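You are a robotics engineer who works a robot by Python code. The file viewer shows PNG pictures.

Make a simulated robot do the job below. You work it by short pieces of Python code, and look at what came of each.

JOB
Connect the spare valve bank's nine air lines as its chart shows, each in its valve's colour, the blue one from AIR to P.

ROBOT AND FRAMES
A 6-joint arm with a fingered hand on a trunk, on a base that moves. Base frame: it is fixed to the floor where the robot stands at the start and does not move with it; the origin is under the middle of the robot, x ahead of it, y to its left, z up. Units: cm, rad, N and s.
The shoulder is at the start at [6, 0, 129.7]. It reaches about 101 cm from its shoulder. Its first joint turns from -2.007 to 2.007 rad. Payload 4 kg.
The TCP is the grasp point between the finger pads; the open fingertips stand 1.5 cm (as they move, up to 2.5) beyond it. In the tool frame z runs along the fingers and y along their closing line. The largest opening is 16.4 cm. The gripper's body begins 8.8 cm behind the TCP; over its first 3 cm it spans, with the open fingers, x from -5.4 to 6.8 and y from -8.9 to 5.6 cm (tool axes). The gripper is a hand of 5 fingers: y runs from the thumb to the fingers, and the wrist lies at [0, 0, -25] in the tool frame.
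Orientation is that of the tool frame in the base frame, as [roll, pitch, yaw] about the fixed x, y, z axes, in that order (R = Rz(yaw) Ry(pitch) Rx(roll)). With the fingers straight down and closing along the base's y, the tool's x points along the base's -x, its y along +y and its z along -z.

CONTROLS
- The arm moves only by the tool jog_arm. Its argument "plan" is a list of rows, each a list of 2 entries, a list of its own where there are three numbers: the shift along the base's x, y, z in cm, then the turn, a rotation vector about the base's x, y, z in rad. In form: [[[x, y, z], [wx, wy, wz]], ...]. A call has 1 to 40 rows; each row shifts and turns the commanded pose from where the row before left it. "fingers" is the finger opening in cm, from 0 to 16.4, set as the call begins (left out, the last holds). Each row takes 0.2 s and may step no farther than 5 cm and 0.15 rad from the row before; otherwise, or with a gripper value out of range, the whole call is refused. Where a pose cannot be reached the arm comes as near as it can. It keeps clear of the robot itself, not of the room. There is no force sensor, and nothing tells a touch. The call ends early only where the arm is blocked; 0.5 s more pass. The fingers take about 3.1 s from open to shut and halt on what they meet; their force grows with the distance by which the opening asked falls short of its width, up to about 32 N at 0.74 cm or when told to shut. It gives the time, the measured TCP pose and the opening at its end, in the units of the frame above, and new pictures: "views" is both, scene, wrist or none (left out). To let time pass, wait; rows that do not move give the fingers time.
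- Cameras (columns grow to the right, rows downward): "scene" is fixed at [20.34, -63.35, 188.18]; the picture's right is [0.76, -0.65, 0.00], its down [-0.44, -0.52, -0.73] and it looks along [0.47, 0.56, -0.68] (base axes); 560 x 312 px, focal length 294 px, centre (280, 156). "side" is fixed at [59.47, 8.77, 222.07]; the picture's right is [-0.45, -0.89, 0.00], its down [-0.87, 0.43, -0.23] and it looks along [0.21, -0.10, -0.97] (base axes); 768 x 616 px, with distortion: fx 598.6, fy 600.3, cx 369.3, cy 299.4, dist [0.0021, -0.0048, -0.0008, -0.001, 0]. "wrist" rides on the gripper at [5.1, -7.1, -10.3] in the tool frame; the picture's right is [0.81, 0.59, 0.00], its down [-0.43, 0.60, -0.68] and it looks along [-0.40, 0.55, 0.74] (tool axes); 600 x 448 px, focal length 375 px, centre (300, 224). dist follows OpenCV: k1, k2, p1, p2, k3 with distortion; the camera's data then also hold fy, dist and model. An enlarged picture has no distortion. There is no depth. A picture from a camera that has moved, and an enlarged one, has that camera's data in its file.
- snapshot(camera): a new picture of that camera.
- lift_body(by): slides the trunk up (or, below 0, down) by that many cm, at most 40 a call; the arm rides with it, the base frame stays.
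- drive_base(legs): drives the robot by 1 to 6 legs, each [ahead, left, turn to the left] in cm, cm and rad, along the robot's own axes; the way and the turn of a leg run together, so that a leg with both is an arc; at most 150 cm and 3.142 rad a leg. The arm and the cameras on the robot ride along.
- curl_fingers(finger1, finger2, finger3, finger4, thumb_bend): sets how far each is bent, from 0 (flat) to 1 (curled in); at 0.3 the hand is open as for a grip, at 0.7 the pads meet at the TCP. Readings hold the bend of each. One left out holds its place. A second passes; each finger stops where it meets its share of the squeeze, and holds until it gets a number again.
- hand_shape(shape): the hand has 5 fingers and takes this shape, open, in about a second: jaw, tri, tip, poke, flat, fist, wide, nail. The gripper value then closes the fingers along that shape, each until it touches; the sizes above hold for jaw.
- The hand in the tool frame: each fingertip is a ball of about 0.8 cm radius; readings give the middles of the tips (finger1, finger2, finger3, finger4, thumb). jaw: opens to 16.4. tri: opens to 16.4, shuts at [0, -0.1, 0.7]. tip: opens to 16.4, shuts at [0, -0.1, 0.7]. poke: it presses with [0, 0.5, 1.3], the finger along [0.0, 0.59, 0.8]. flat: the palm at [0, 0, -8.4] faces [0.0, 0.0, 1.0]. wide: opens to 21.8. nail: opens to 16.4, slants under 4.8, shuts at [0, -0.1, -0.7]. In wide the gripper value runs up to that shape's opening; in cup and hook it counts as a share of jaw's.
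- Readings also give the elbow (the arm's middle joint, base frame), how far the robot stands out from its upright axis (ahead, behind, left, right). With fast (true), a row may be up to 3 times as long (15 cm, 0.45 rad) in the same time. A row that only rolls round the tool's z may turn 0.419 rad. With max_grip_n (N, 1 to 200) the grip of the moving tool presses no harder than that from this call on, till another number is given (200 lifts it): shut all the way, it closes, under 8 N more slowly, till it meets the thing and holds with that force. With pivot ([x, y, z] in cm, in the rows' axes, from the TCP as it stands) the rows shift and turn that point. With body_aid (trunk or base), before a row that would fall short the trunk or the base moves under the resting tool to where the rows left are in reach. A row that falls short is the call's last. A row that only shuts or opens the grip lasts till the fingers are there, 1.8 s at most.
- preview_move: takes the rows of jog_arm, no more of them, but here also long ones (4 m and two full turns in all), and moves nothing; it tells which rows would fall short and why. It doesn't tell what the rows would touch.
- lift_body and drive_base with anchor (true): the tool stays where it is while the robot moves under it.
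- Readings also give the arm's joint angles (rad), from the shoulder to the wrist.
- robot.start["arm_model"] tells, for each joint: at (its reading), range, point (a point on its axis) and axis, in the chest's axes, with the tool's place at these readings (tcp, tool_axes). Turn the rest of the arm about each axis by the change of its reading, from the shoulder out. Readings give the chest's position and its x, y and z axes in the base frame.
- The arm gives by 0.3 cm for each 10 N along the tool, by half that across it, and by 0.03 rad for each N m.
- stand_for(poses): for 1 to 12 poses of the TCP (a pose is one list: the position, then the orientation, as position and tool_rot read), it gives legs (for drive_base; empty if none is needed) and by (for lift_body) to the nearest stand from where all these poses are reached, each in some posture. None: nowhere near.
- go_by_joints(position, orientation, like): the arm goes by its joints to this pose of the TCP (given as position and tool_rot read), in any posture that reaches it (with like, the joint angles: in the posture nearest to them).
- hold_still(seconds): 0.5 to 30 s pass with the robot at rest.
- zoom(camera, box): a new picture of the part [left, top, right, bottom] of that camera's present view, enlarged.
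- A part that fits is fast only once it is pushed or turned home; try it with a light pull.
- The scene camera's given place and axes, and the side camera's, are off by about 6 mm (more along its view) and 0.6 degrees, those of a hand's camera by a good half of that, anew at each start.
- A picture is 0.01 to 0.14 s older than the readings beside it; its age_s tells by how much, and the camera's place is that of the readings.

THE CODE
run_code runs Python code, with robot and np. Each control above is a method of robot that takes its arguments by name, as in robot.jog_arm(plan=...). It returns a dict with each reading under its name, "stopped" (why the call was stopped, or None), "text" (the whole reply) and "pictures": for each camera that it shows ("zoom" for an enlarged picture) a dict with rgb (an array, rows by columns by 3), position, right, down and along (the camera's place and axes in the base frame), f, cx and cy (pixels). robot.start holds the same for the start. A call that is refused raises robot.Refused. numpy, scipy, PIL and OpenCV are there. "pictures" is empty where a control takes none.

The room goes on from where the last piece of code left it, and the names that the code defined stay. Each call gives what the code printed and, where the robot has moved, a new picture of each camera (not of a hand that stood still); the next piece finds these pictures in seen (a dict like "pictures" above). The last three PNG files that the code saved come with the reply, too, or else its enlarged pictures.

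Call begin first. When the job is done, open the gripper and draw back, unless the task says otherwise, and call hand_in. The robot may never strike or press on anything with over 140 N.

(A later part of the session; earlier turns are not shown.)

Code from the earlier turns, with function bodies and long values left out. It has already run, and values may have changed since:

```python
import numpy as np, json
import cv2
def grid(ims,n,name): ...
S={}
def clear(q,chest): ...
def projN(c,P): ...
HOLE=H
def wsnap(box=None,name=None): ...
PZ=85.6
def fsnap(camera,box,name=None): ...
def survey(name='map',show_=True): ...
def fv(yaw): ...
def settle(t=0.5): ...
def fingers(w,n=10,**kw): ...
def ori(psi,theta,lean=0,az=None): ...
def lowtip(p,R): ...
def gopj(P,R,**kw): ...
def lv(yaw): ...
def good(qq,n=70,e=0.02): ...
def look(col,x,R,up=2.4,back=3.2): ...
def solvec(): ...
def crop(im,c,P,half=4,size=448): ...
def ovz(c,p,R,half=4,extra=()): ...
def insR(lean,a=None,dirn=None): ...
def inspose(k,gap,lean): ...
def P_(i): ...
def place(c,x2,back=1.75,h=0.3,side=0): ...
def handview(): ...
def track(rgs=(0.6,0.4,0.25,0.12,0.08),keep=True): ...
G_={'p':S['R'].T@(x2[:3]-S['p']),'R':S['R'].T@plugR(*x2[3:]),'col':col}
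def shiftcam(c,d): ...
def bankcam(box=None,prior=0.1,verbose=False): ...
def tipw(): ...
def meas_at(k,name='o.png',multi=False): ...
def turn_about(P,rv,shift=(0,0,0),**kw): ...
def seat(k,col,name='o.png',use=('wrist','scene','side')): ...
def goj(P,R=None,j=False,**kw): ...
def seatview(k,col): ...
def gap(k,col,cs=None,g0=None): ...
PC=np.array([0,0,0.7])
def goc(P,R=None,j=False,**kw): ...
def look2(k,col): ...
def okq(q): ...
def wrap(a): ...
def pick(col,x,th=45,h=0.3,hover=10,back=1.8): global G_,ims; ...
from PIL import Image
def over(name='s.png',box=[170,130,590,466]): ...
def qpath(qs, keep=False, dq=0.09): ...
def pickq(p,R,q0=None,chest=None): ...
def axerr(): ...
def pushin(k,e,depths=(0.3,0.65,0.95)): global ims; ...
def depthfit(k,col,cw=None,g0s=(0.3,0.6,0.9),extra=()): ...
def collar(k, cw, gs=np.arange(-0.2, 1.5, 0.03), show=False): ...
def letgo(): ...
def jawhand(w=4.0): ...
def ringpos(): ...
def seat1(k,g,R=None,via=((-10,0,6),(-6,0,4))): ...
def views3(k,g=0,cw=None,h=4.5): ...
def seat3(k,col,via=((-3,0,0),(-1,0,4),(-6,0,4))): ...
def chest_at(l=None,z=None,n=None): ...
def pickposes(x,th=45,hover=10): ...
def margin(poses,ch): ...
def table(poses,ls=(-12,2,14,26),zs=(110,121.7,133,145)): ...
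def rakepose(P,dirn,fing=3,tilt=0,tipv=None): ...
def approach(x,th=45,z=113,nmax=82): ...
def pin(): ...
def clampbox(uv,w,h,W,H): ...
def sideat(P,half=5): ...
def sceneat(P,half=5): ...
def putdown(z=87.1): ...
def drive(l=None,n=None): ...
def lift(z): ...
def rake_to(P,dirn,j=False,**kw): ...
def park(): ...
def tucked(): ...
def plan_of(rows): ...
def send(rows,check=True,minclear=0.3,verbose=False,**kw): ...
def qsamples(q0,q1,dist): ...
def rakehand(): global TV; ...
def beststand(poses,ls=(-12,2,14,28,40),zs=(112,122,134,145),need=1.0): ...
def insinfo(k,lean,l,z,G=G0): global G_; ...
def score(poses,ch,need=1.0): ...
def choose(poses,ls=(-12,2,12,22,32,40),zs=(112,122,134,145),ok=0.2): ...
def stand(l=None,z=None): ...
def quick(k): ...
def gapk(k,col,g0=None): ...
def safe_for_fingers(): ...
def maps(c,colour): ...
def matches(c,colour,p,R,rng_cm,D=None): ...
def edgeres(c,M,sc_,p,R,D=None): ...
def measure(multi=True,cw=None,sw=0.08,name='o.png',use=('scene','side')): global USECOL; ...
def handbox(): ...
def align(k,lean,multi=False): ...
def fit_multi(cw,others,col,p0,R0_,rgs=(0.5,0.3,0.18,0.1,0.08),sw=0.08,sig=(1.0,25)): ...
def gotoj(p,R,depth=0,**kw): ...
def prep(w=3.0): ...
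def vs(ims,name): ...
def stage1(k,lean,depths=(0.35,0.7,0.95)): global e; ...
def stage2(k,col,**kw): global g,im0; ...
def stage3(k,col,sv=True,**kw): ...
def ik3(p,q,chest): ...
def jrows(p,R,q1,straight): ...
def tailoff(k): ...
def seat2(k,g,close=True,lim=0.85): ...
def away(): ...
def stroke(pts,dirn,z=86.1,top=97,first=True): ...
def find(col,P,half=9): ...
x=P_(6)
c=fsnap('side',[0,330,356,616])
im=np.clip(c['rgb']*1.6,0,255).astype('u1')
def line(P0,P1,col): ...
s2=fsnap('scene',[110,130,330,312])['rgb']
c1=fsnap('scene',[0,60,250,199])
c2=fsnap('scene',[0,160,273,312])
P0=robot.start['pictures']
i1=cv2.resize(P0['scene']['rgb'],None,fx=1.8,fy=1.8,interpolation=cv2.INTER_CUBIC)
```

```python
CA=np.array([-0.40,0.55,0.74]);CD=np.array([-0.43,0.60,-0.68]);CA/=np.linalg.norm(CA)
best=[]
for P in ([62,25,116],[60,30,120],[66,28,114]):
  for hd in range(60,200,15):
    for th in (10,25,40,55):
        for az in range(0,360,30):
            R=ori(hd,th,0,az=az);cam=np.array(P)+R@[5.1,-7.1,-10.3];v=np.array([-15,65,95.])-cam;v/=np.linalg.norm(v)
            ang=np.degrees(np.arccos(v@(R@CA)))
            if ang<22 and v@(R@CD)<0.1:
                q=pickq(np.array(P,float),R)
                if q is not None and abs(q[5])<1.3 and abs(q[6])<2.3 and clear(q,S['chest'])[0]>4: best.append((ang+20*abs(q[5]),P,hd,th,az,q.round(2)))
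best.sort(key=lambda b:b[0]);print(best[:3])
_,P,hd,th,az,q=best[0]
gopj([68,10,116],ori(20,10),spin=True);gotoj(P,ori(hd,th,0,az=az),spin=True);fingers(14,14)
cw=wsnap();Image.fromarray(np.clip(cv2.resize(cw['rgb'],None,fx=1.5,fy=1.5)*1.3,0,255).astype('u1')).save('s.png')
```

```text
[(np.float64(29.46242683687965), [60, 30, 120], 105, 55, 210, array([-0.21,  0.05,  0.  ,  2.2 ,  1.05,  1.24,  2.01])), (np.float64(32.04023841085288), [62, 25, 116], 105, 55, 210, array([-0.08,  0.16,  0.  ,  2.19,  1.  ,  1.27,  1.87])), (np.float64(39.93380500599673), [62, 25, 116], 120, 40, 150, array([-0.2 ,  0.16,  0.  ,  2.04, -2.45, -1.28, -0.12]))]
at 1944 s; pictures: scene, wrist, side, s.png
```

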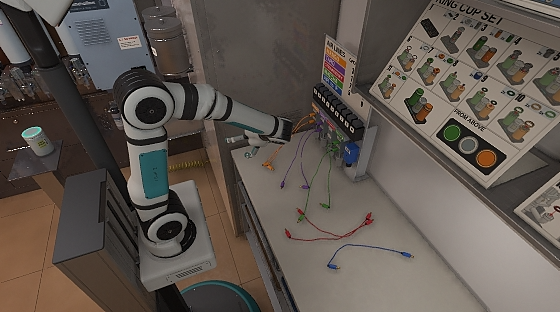

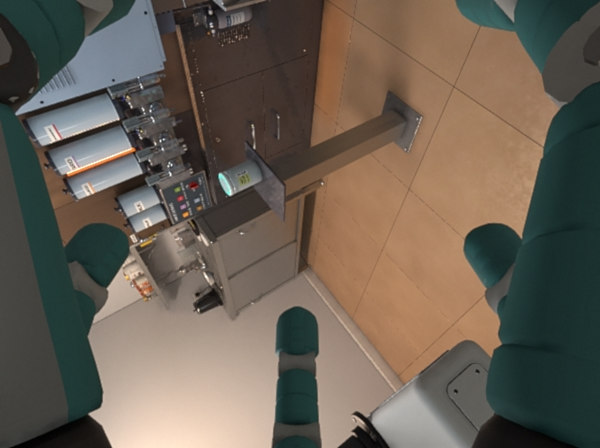

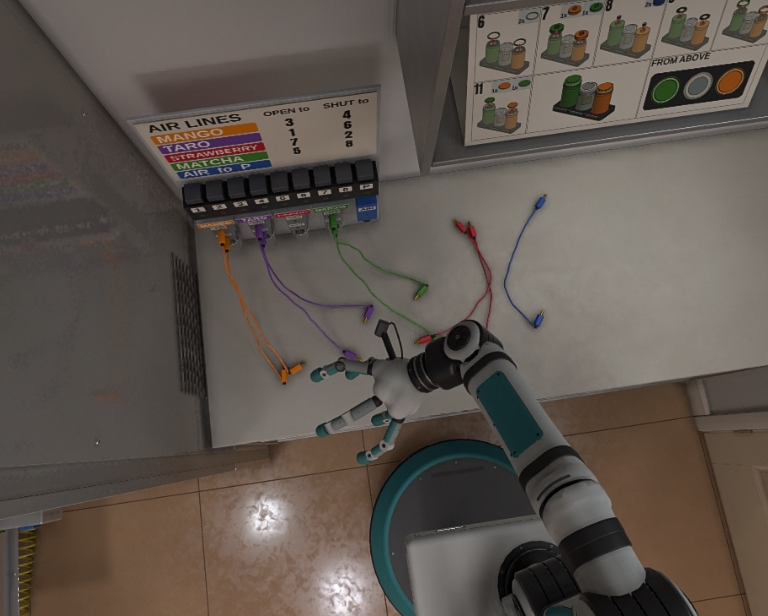

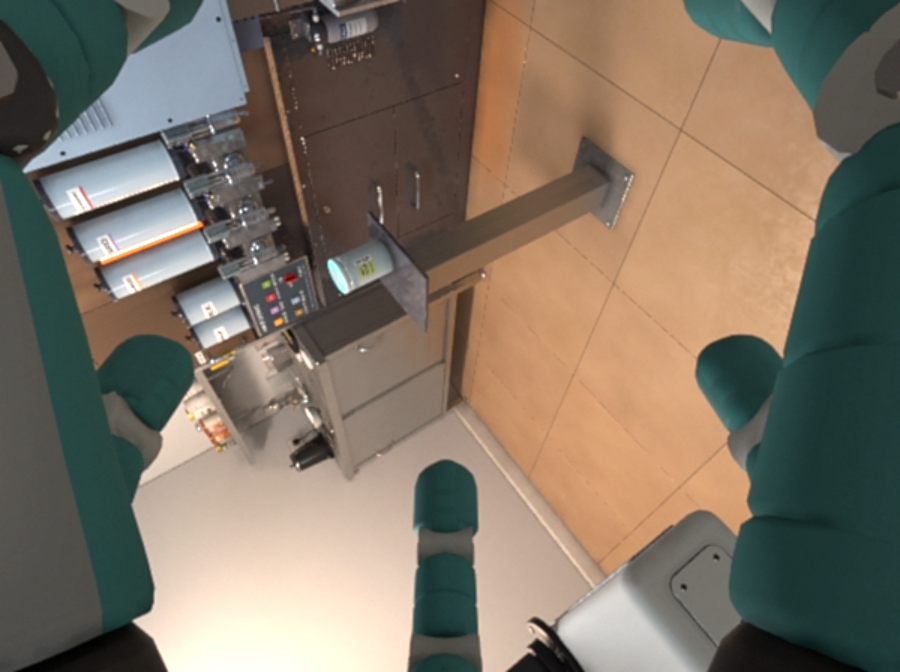

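```python
def onplane(c,u,v,z):
    d=np.array(c['along'])+np.array(c['right'])*(u-c['cx'])/c['f']+np.array(c['down'])*(v-c['cy'])/c['f'];return np.array(c['position'])+d*(z-c['position'][2])/d[2]
F=np.array([onplane(cw,u/1.5,v/1.5,0) for u,v in ((584,137),(634,175),(612,228))]);print(F.round(0))
dmin=np.linalg.norm(F[:,:2]-[20.5,40],axis=1).min();print(dmin);assert dmin>55
fingers(4,14);gopj([66,12,116],ori(20,10),spin=True);gopj([68,-8,112],ori(-60,30),spin=True)
prep(3.0);stand(40,134)
gopj([72,26,110],ori(-100,42,5),spin=True);print(S['q']);gopj(x[:3]-3.8*fv(x[3])+[0,0,16],ori(x[3]+4,45,5));print(S['q'])
a=sceneat(np.array([82,38,95.]),16)['rgb'];Image.fromarray(np.clip(a*1.4,0,255).astype('u1')).save('s.png')
```

```text
[[-34. 120.   0.]
 [-34.  98.  -0.]
 [-55.  99.   0.]]
79.6073888853923
joint path, off the line by 19.1 max n 83 min z 112
f1[-1.39, 0.99, -2.52] f2[1.9, 1.37, -0.7] f3[-0.85, 2.19, -0.69] f4[2.11, 0.11, -5.05] th[-0.73, -2.15, -0.68] [0.89, 0.68, 0.69, 1.0, 0.59]
chest [ 20.51   2.13 133.88] None
chest [ 20.6   40.14 133.85] 0.1 None
[-0.038  0.574  0.     2.03   2.161 -0.93   0.705]
[-0.122  0.944  0.     1.627  2.423 -1.171  0.862]
at 1988 s; pictures: scene, wrist, side, s.png
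```

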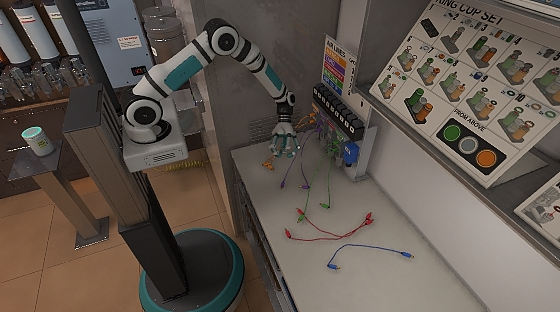

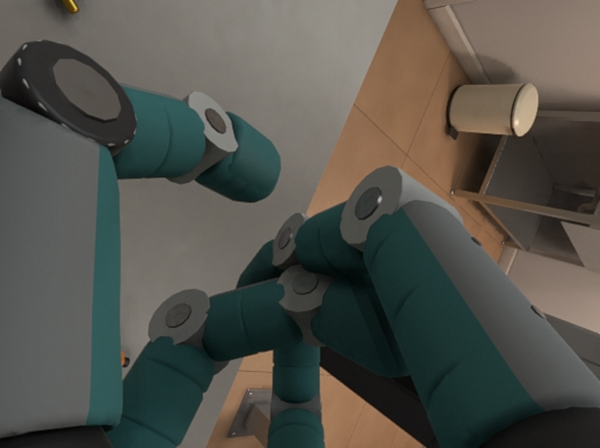

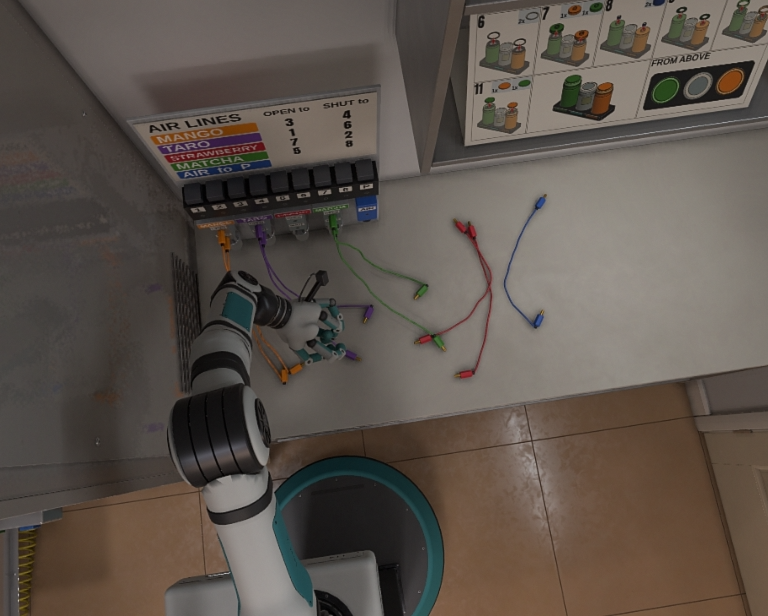

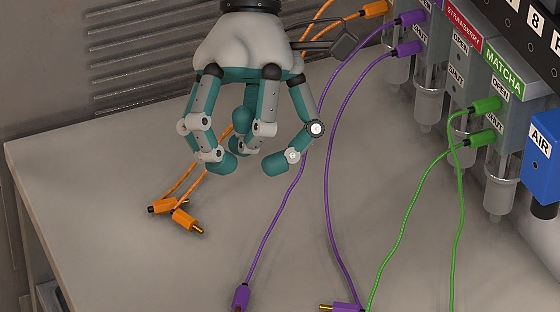

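```python
pick('purple',x)
```

```text
look [  73.01   28.34   85.63 -123.6     1.25    1.53] (119, 0.006)
down [0.07 0.06 0.08] f1[-1.31, 0.94, -2.72] f2[1.9, 1.37, -0.7] f3[-0.64, 2.12, -0.82] f4[2.26, 0.15, -5.19] th[-0.73, -2.15, -0.68]
closed f1[-1.24, 0.9, -2.64] f2[1.0, 0.91, -0.2] f3[-0.38, 1.69, 0.04] f4[2.17, 0.0, -5.26] th[-0.2, -0.64, 0.2]
lifted f1[-1.24, 0.9, -2.64] f2[0.93, 0.78, -0.26] f3[-0.42, 1.8, 0.13] f4[2.17, 0.0, -5.26] th[-0.1, -0.5, 0.04]
measure: face [72.36 28.22 89.8 ] axis [-0.506 -0.855 -0.112] | hand [0.52 0.76 1.91] [0.63 0.03 0.78] alpha 39 [80, 75, 90] [ 0.03  0.03 -0.09]
at 2002 s; pictures: scene, wrist, side, look.png, o.png
```

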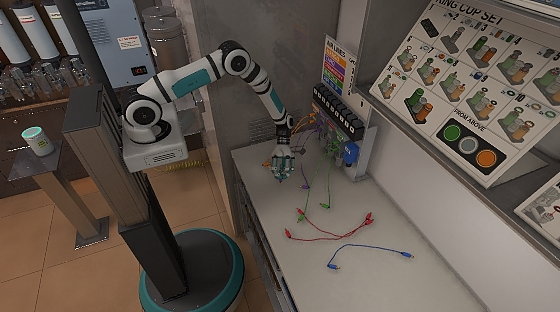

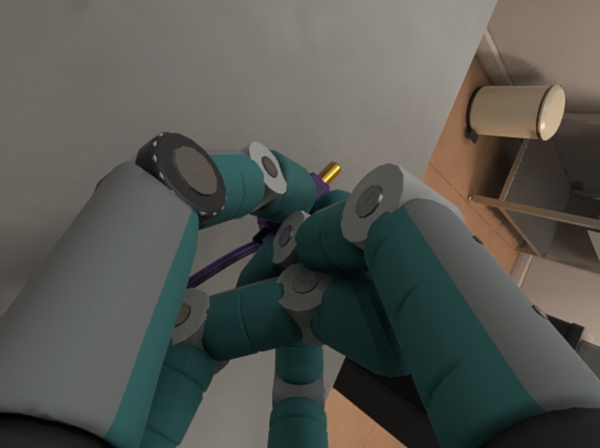

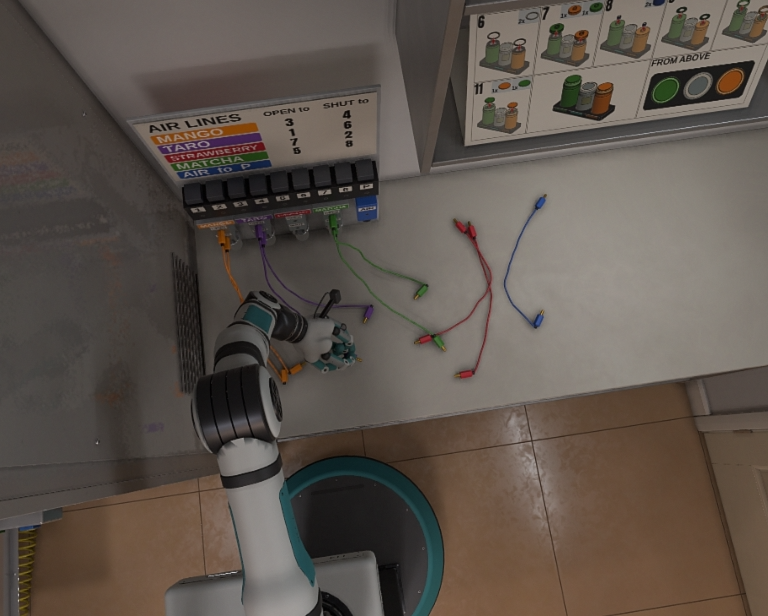

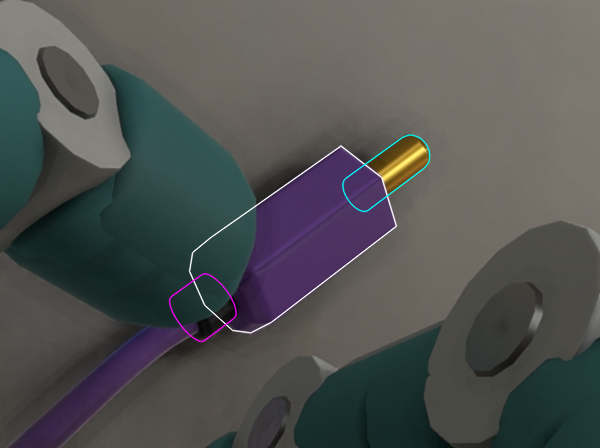

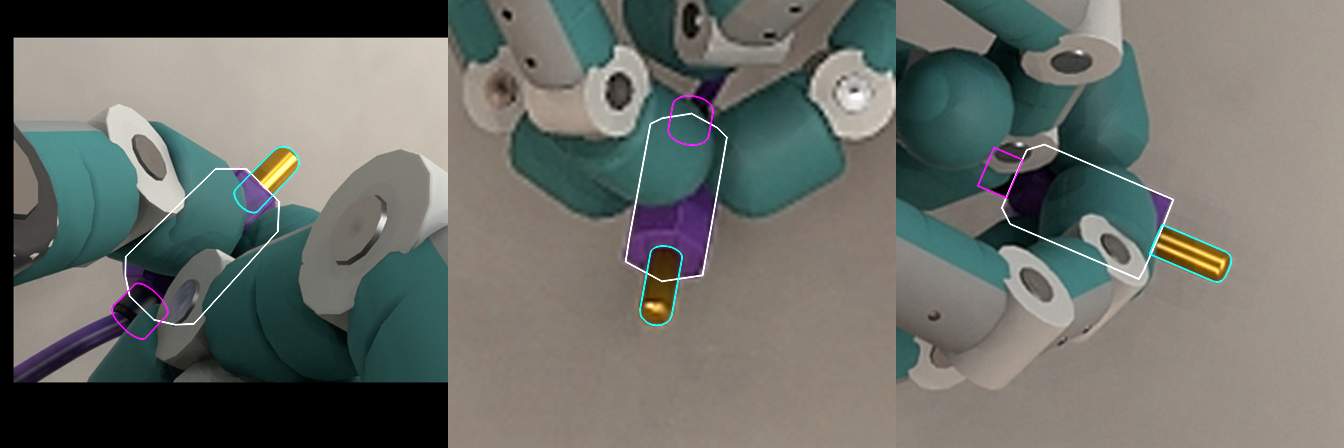

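```python
print(insinfo('1',30,40,134,G_))
gopj([76,30,100],ori(-110,47,5));gopj([81,32,110],ori(-75,50,8));gopj([86,39,116],ori(-35,50,15))
p_,R_=inspose('1',9,30);gotoj(p_+[0,-3,2],R_);settle();print(S['q']);measure(name=None)
a=sceneat(np.array([90,46,106.]),13)['rgb'];vs([np.hstack(G_['ims'])[60:400],np.clip(a*1.4,0,255).astype('u1')],'o.png')
```

```text
(np.float64(0.43), np.float64(0.13), np.float64(3.0), np.float64(0.18), np.float64(1.0))
[-0.058  0.487  0.     2.162 -0.55  -0.55   2.154]
measure: face [ 90.27  50.38 114.77] axis [ 0.999 -0.021 -0.03 ] | hand [0.54 0.8  1.91] [0.61 0.06 0.79] alpha 38 [82, 28, 70] [-0.06  0.03 -0.01]
at 2011 s; pictures: scene, wrist, side, o.png
```

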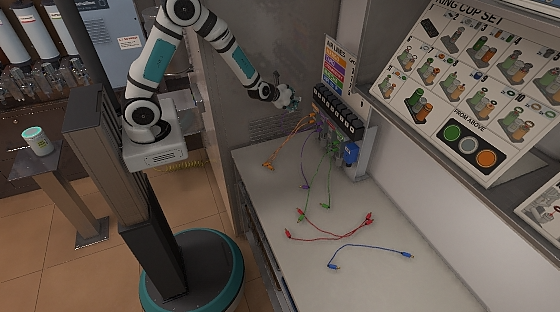

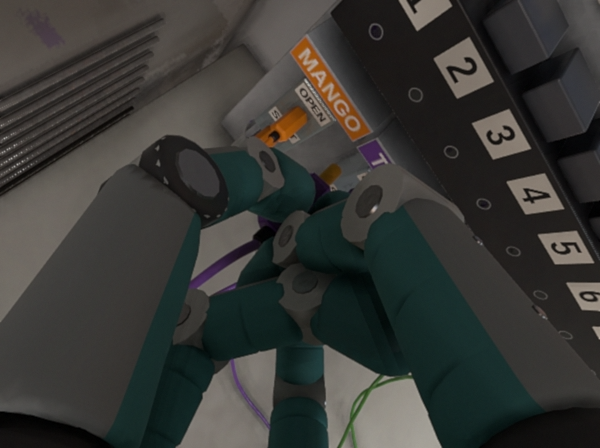

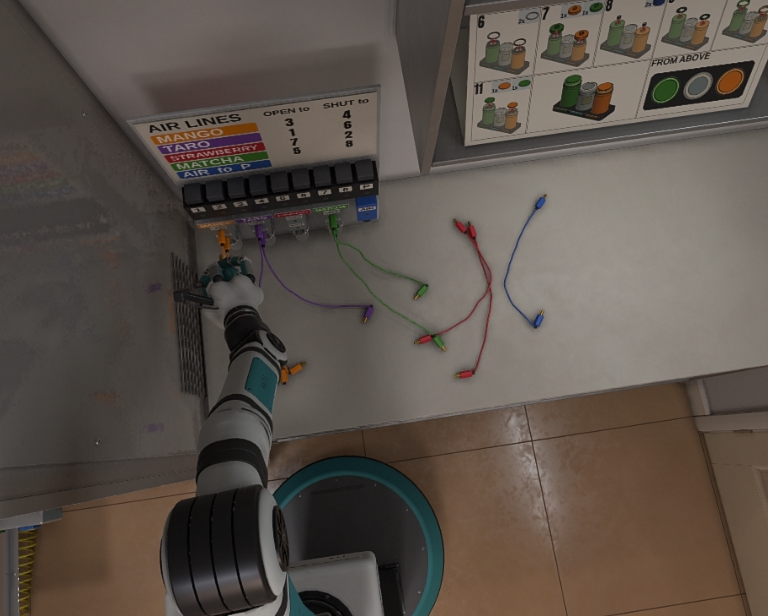

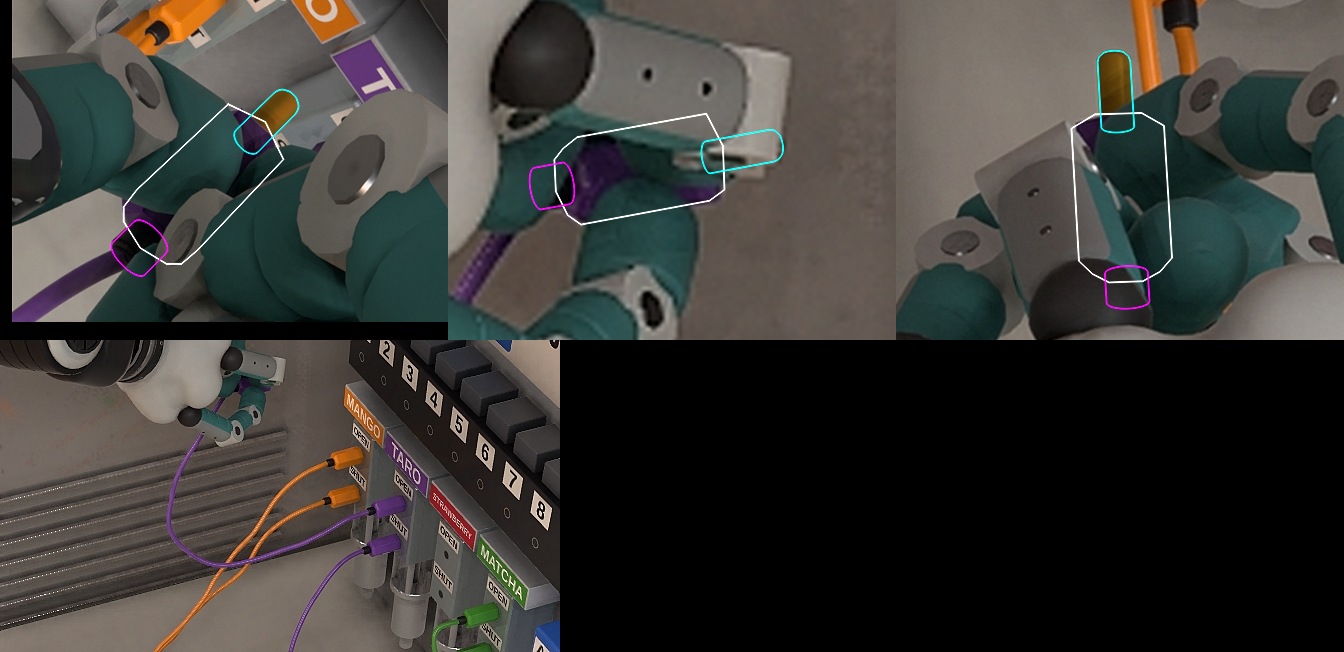

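```python
stage1('1',30,depths=(0.35,0.7,1.0))
```

```text
measure: face [ 92.23  53.47 113.73] axis [1.    0.    0.007] | hand [0.54 0.82 1.92] [0.62 0.07 0.78] alpha 39 [77, 35, 70] [-0.13 -0.   -0.  ]
holes ['1'] [-0.02 -0.02 -0.02] 0.1
measure: face [ 95.3   53.48 112.79] axis [1.    0.004 0.011] | hand [0.56 0.8  1.91] [0.63 0.06 0.77] alpha 39 [51, 27, 65] [-0.08  0.    0.02]
  tip-hole [-4.01 -0.04 -0.05]
holes ['1'] [ 0.03 -0.02  0.03] 0.1
measure: face [ 97.65  53.55 112.89] axis [ 1.     0.001 -0.005] | hand [0.55 0.8  1.9 ] [0.63 0.06 0.78] alpha 39 [78, 26, 42] [-0.07  0.02  0.01]
  tip-hole [-1.66  0.02  0.03]
holes ['SS'] [-0.01 -0.04  0.03] 0.1
measure: face [ 98.77  53.5  112.99] axis [ 1.     0.004 -0.002] | hand [0.55 0.81 1.89] [0.62 0.07 0.78] alpha 39 [61, 19, 51] [-0.06  0.05  0.  ]
  tip-hole [-0.54 -0.02  0.13]
axis err [ 0.  -0.1 -0. ] [-0.11   0.679  0.     1.866 -0.555 -0.443  2.147]
  hand depth [ 0.49 -0.02 -0.11] dev [ 0.04 -0.04 -0.04] f2[0.93, 0.78, -0.26] f3[-0.46, 1.86, 0.1] f4[2. ] th[-0.16, -0.44, 0.05]
  hand depth [ 0.79 -0.04 -0.08] dev [-0.02 -0.07 -0.01] f2[0.93, 0.78, -0.26] f3[-0.46, 1.86, 0.1] f4[2.  th[-0.19, -0.49, -0.02]
  hand depth [ 1.02  0.07 -0.05] dev [-0.08  0.04  0.02] f2[0.93, 0.78, -0.26] f3[-0.46, 1.86, 0.1] f4[2.  th[-0.19, -0.35, -0.03]
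at 2022 s; pictures: scene, wrist, side, o.png
```

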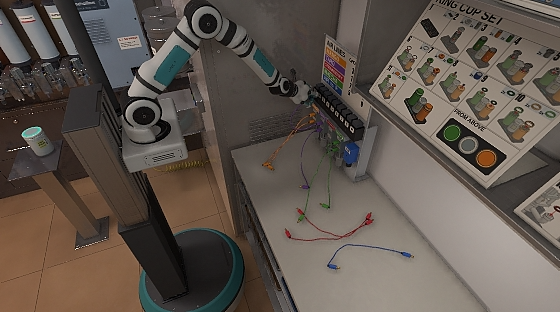

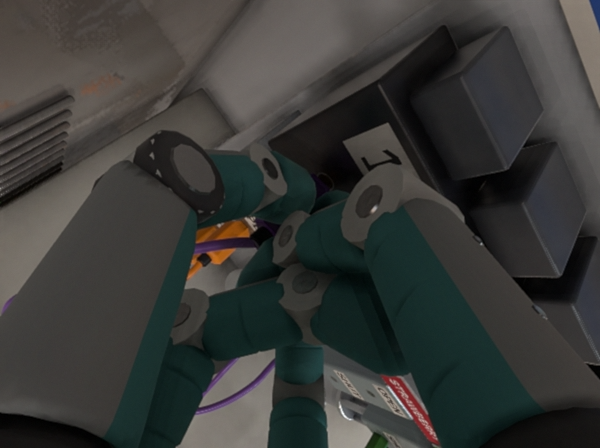

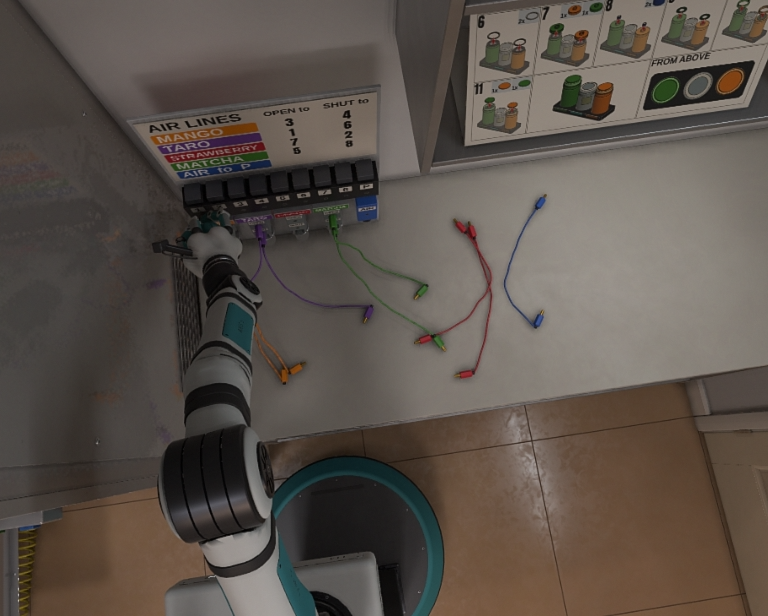

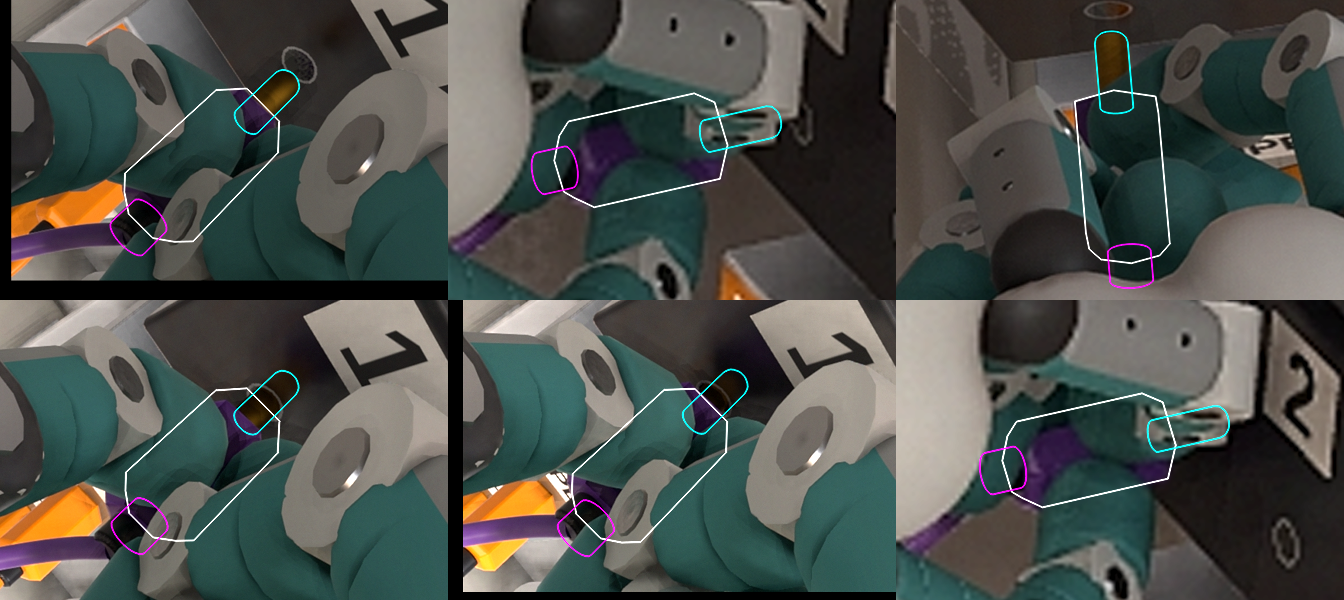

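```python
def safe_for_fingers():
    P=pin();gopj([min(P[0],80),min(P[1],43),max(P[2],121 if P[2]>114 else 111)],S['cR'])
def seatR(k,roll=0,th=86):
    out=[]
    for az in (342,54,126,198,270):
        R=ori(0,th,0,az=az+roll);ps=[(HOLE[k]+[-d,0,h]-R@PC,R) for d,h in ((10,6),(1.5,0))]
        qs=[pickq(p,R) for p,_ in ps]
        if any(q is None for q in qs): continue
        cl=min(clear(q,S['chest'])[0] for q in qs);cam=(R@[5.1,-7.1,0])[1:]
        out.append((az+roll,round(cl,1),cam.round(1).tolist(),qs[1][4:].round(2).tolist()))
    return out
letgo();safe_for_fingers();g=gapk('1','purple',0.5);Image.fromarray(S['gapim']).save('o.png');print(seatR('1'))
```

```text
f1[-1.24, 0.9, -2.64] f2[1.65, 1.24, 0.21] f3[-0.87, 2.74, 0.59] f4[2.17, 0.0, -5.26] th[-0.74, -2.34, 0.31] [ 0.1  -0.06 -0.1 ]
gap 1 (np.float64(0.51), 92, array([ -2.3,   3.2, -17.5]))
[(342, np.float64(1.0), [5.2, 7.0], [0.3, -1.16, 1.78]), (54, np.float64(-2.0), [8.3, -2.7], [0.3, -1.16, 0.52]), (126, np.float64(1.0), [-0.0, -8.7], [0.3, -1.16, -0.73]), (198, np.float64(1.0), [-8.3, -2.6], [-2.84, 1.16, 1.15]), (270, np.float64(1.0), [-5.1, 7.1], [-2.84, 1.16, -0.1])]
at 2030 s; pictures: scene, wrist, side, o.png
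```

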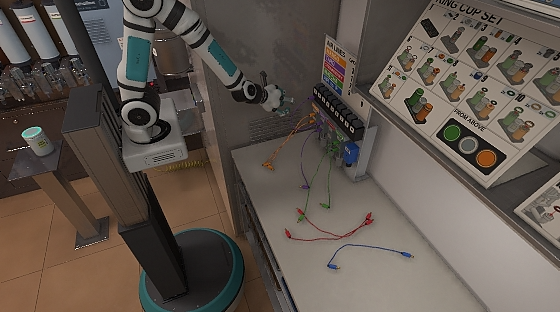

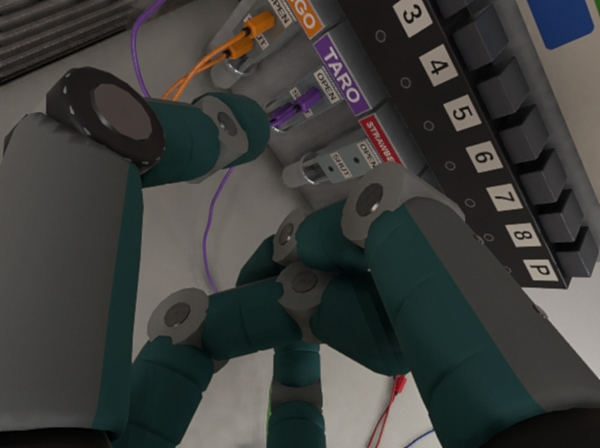

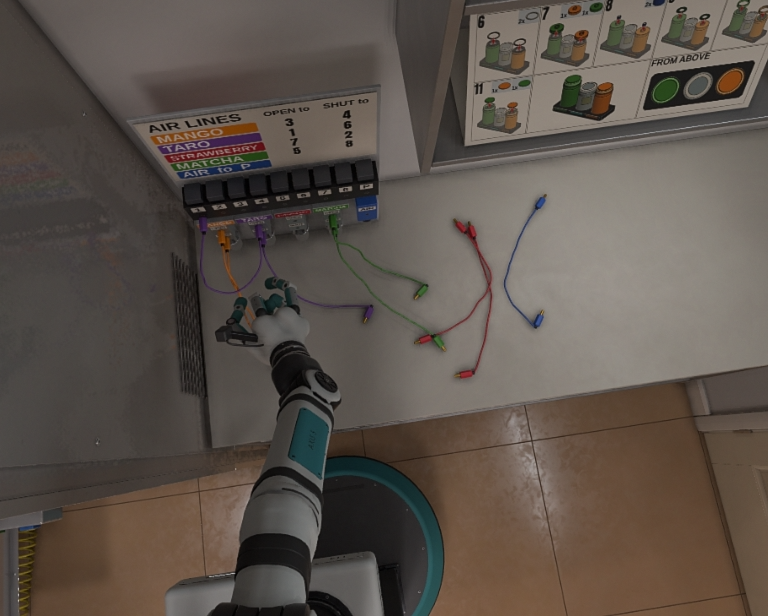

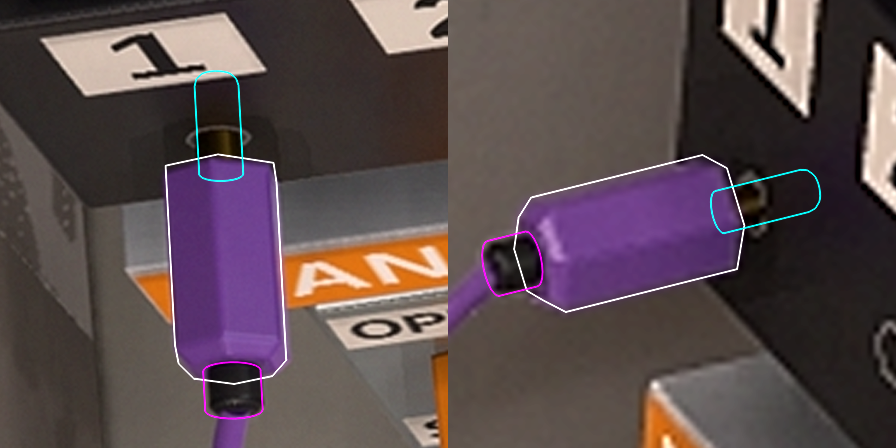

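```python
jawhand();R=ori(4,86,0,az=342);e,cw=seat1('1',g[0],R=R);vs([np.hstack(views3('1',g[0]))[50:400]],'o.png')
```

```text
holes ['SO', 'SS'] [ 0.04 -0.01  0.05] 0.1
ring [-5.13 -0.07  0.02] [-0.255  0.901  0.     1.965  0.195 -1.225  1.833]
holes ['SO', 'SS'] [ 0.   -0.02  0.  ] 0.4
ring [-2.63  0.01 -0.03] [ 0.05 -0.06 -0.05] f1[2.62, -0.77, 0.64] f2[1.56, 2.27, 0.61] f3[-1.6, 2.26, 0.61] f4[-2.69, -0.75, 0.67] th[-0.09, -2.76, 0.68]
at 2048 s; pictures: scene, wrist, side, o.png
```

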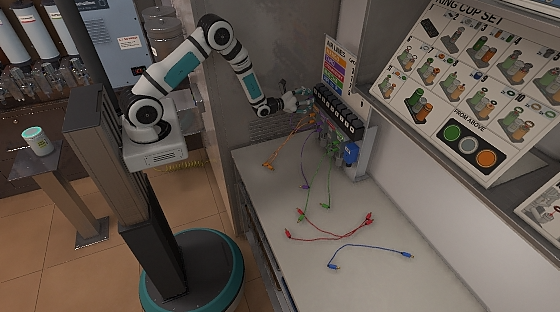

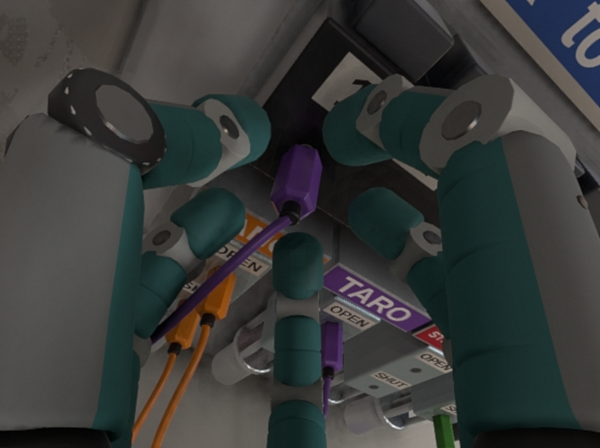

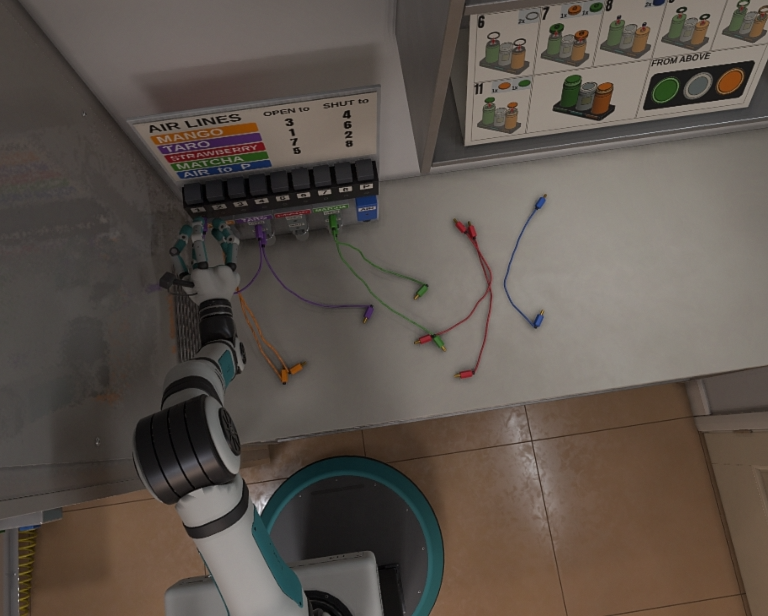

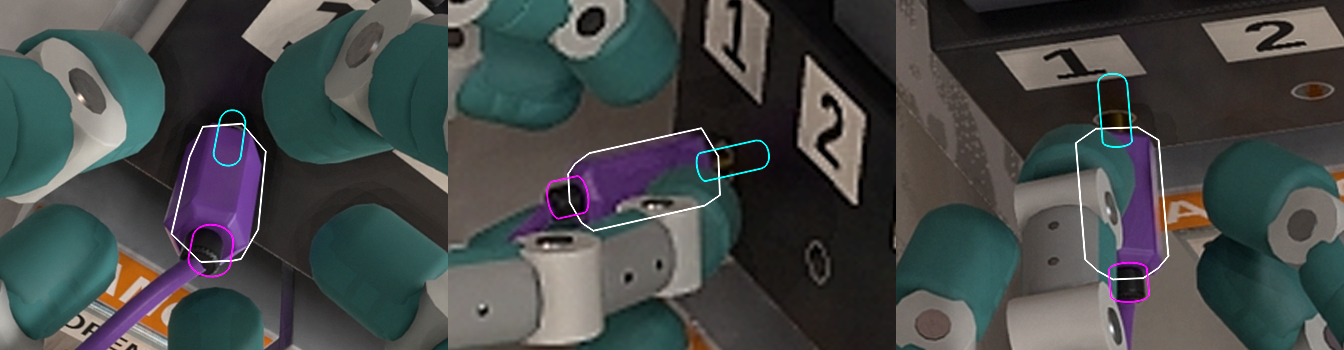

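```python
stage3('1','purple',sv=False,via=((-3,0,0),(-1,0,4),(-8,-4,5)))
gopj([76,36,122],ori(-20,45,5));stand(2,122);park();out=survey()
i=[j for j,o in enumerate(out) if o[0]=='red' and o[1][0]<70][0];x=P_(i);print(choose(pickposes(x),ls=(-20,-12,2)))
```

```text
closed [1.21 1.39 1.26 1.1  1.03] tail off [-0.09 -0.  ]
  now [-0.06  0.04]
push (moved, give) [(0.07, -0.13), (0.11, -0.29), (0.34, -0.26), (0.36, -0.44), (0.4, -0.6), (0.58, -0.62), (0.61, -0.79), (0.61, -0.99)]
rest 0.57 pulled 0.55 back 0.55
gap 1 (np.float64(-0.03), 107, array([-0.1,  0.1, 43.2]))
dict_keys(['GS', 'GO', 'MS', 'MO', 'TS', 'TO', '1'])
chest [ 20.43   1.63 134.  ] 0.2 None
chest [ 20.6    1.47 121.99] None
0 blue [ 76.67 -15.36] -35.1 (146, 0.008)
1 blue [104.82 -21.87] -42.8 (139, 0.006)
2 green [85.6  11.86] 128.5 (148, 0.018)
3 green [72.94  8.43] -152.8 (160, 0.015)
4 orange [72.67 44.91] -2.7 (99, 0.026)
5 orange [73.13 40.9 ] -65.7 (166, 0.022)
6 purple [81.96 24.65] 147.0 (147, 0.014)
7 red [74.78 13.26] 102.5 (159, 0.012)
8 red [65.8   5.44] 91.8 (158, 0.013)
9 red [101.71  -0.28] 29.9 (156, 0.016)
10 red [100.39  -3.2 ] 7.4 (136, 0.011)
(None, np.float64(0.33))
at 2084 s; pictures: scene, wrist, side, o.png, map.png
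```

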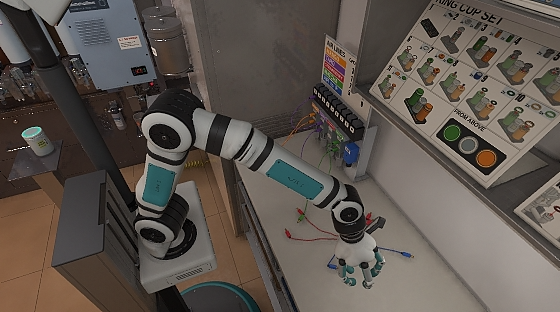

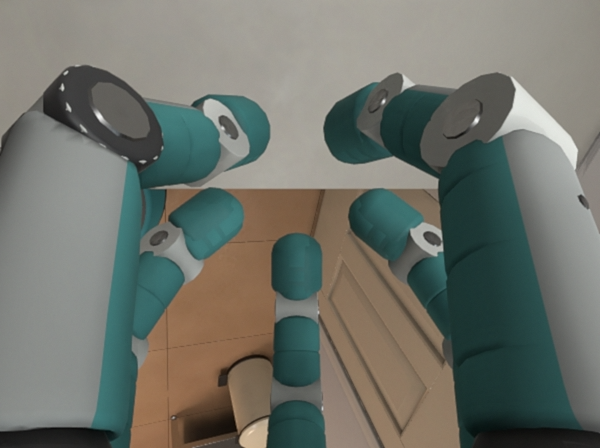

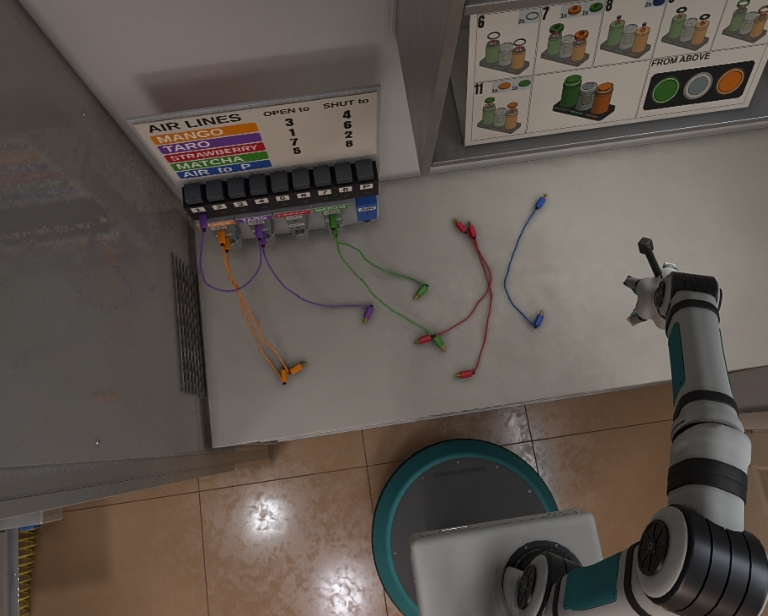

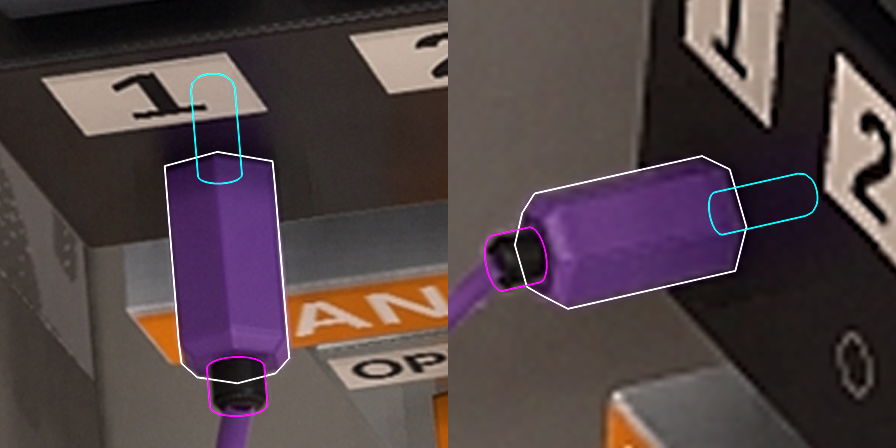

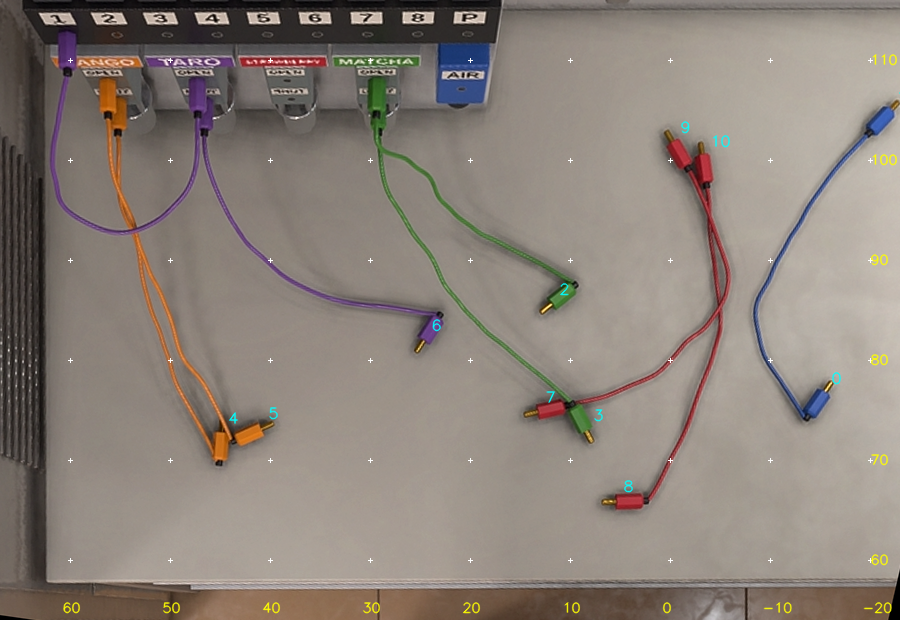

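```python
c=sideat(np.array([92,-4,PZ]),9);z1=np.clip(c['rgb']*1.4,0,255).astype('u1')
prep(3.0);gopj([70,-8,110],ori(20,30),spin=True);approach(x,z=104);print(S['q']);pick('red',x)
vs([np.hstack(G_['ims'])[60:400],z1[:,200:600].transpose(1,0,2)],'o.png')
```

```text
f1[-1.41, 0.95, -2.46] f2[1.91, 1.24, -0.88] f3[-0.79, 2.27, -0.82] f4[2.23, 0.07, -4.95] th[-0.64, -2.24, -0.71] [0.89, 0.69, 0.68, 1.0, 0.58]
[ 0.377  0.45   0.     2.059  0.695  1.215 -1.201]
look [65.81  5.39 85.7  92.15  0.47  0.23] (118, 0.004)
down [0.15 0.06 0.04] f1[-1.25, 1.0, -2.9] f2[1.91, 1.24, -0.88] f3[-0.64, 2.08, -0.82] f4[2.21, 0.08, -5.17] th[-0.64, -2.24, -0.71]
closed f1[-1.25, 1.0, -2.9] f2[1.09, 0.72, -0.18] f3[-0.22, 1.42, 0.05] f4[2.21, 0.08, -5.17] th[-0.32, -0.93, 0.35]
lifted f1[-1.25, 1.0, -2.9] f2[0.69, 0.42, -0.51] f3[-0.21, 1.54, 0.38] f4[2.21, 0.08, -5.17] th[-0.21, -0.69, 0.17]
measure: face [65.97  6.16 89.93] axis [-0.114  0.993  0.018] | hand [0.68 0.39 1.99] [ 0.72 -0.02  0.69] alpha 46 [86, 3, 110] [-0.04 -0.08 -0.03]
at 2122 s; pictures: scene, wrist, side, look.png, o.png
```

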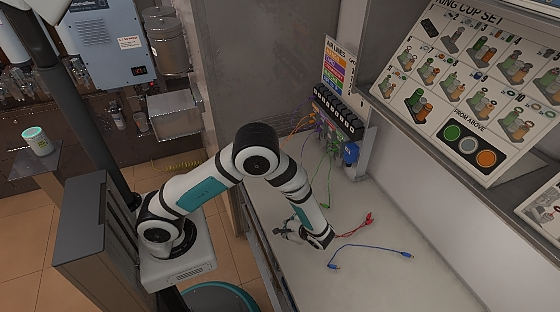

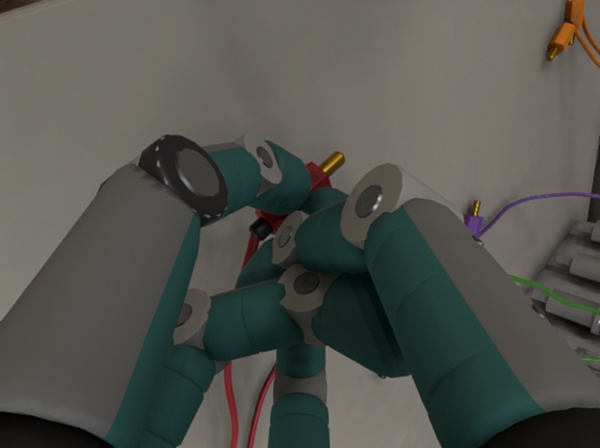

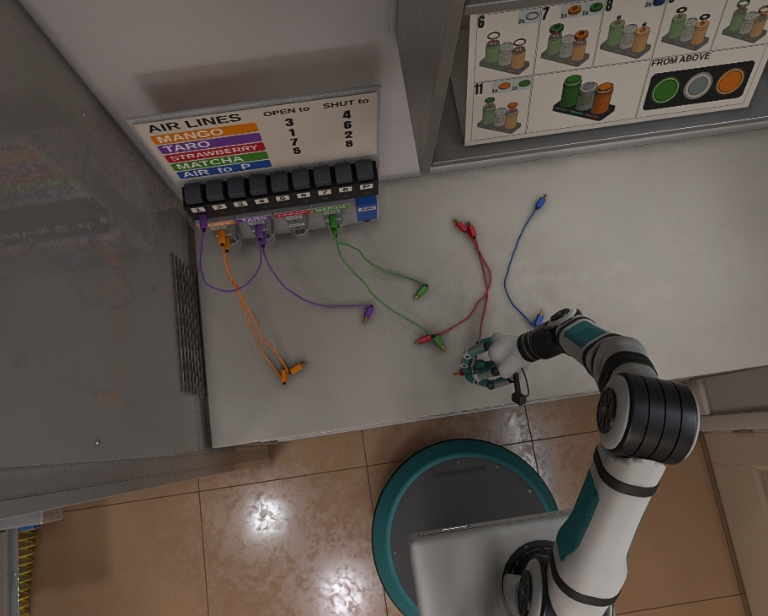

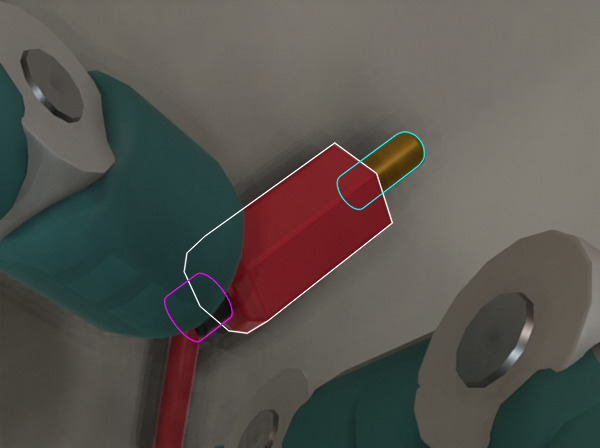

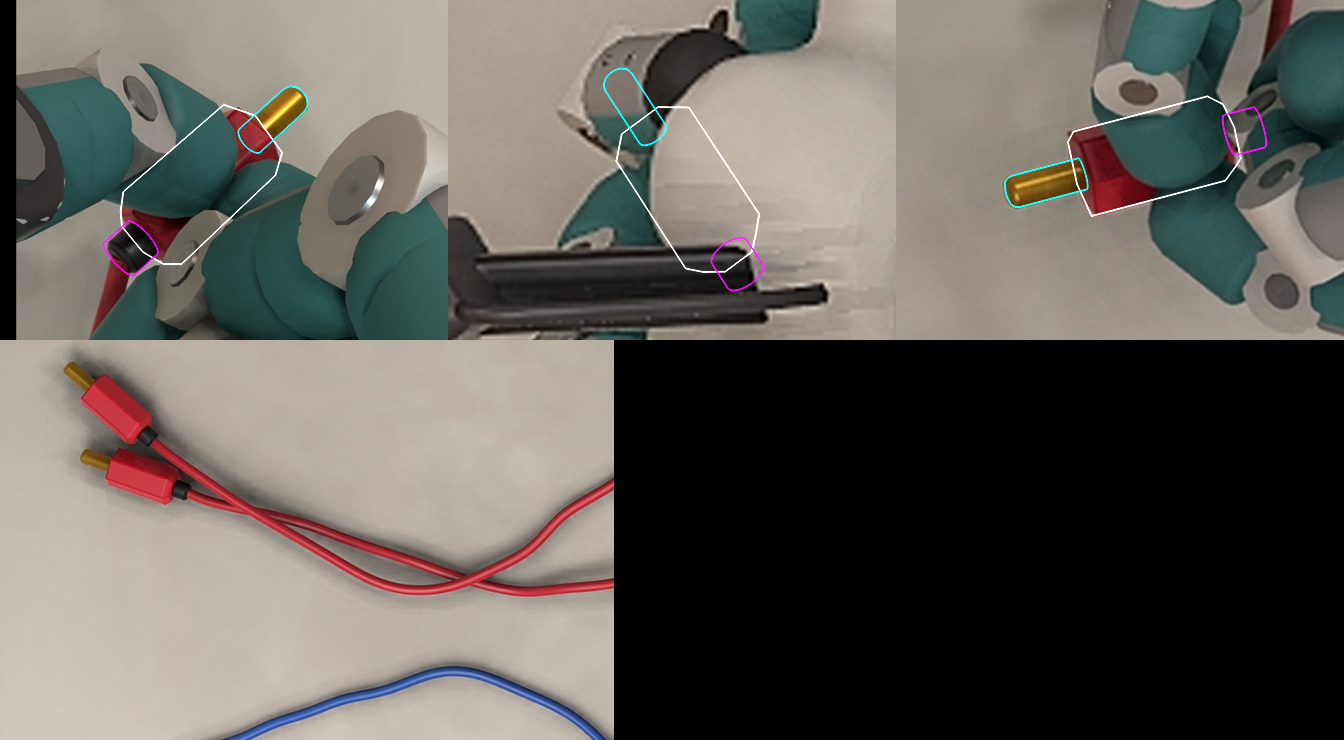

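```python
t0=S['r']['t'];gopj([74,-8,102],ori(60,45,5));a=sceneat(np.array([88,-4,90.]),14)['rgb']
gopj([82,-12,116],ori(25,50,5));b=sceneat(np.array([88,-4,90.]),14)['rgb']
gopj([82,-10,127],ori(15,55,5));c=sceneat(np.array([86,-4,92.]),14)['rgb'];print(S['q'],S['r']['t']-t0)
grid([a,b,c],3,'s.png')
```

```text
[ 0.463 -0.009  0.     2.077  1.204  0.67  -0.267] 6.099999999999909
at 2129 s; pictures: scene, wrist, side, s.png
```

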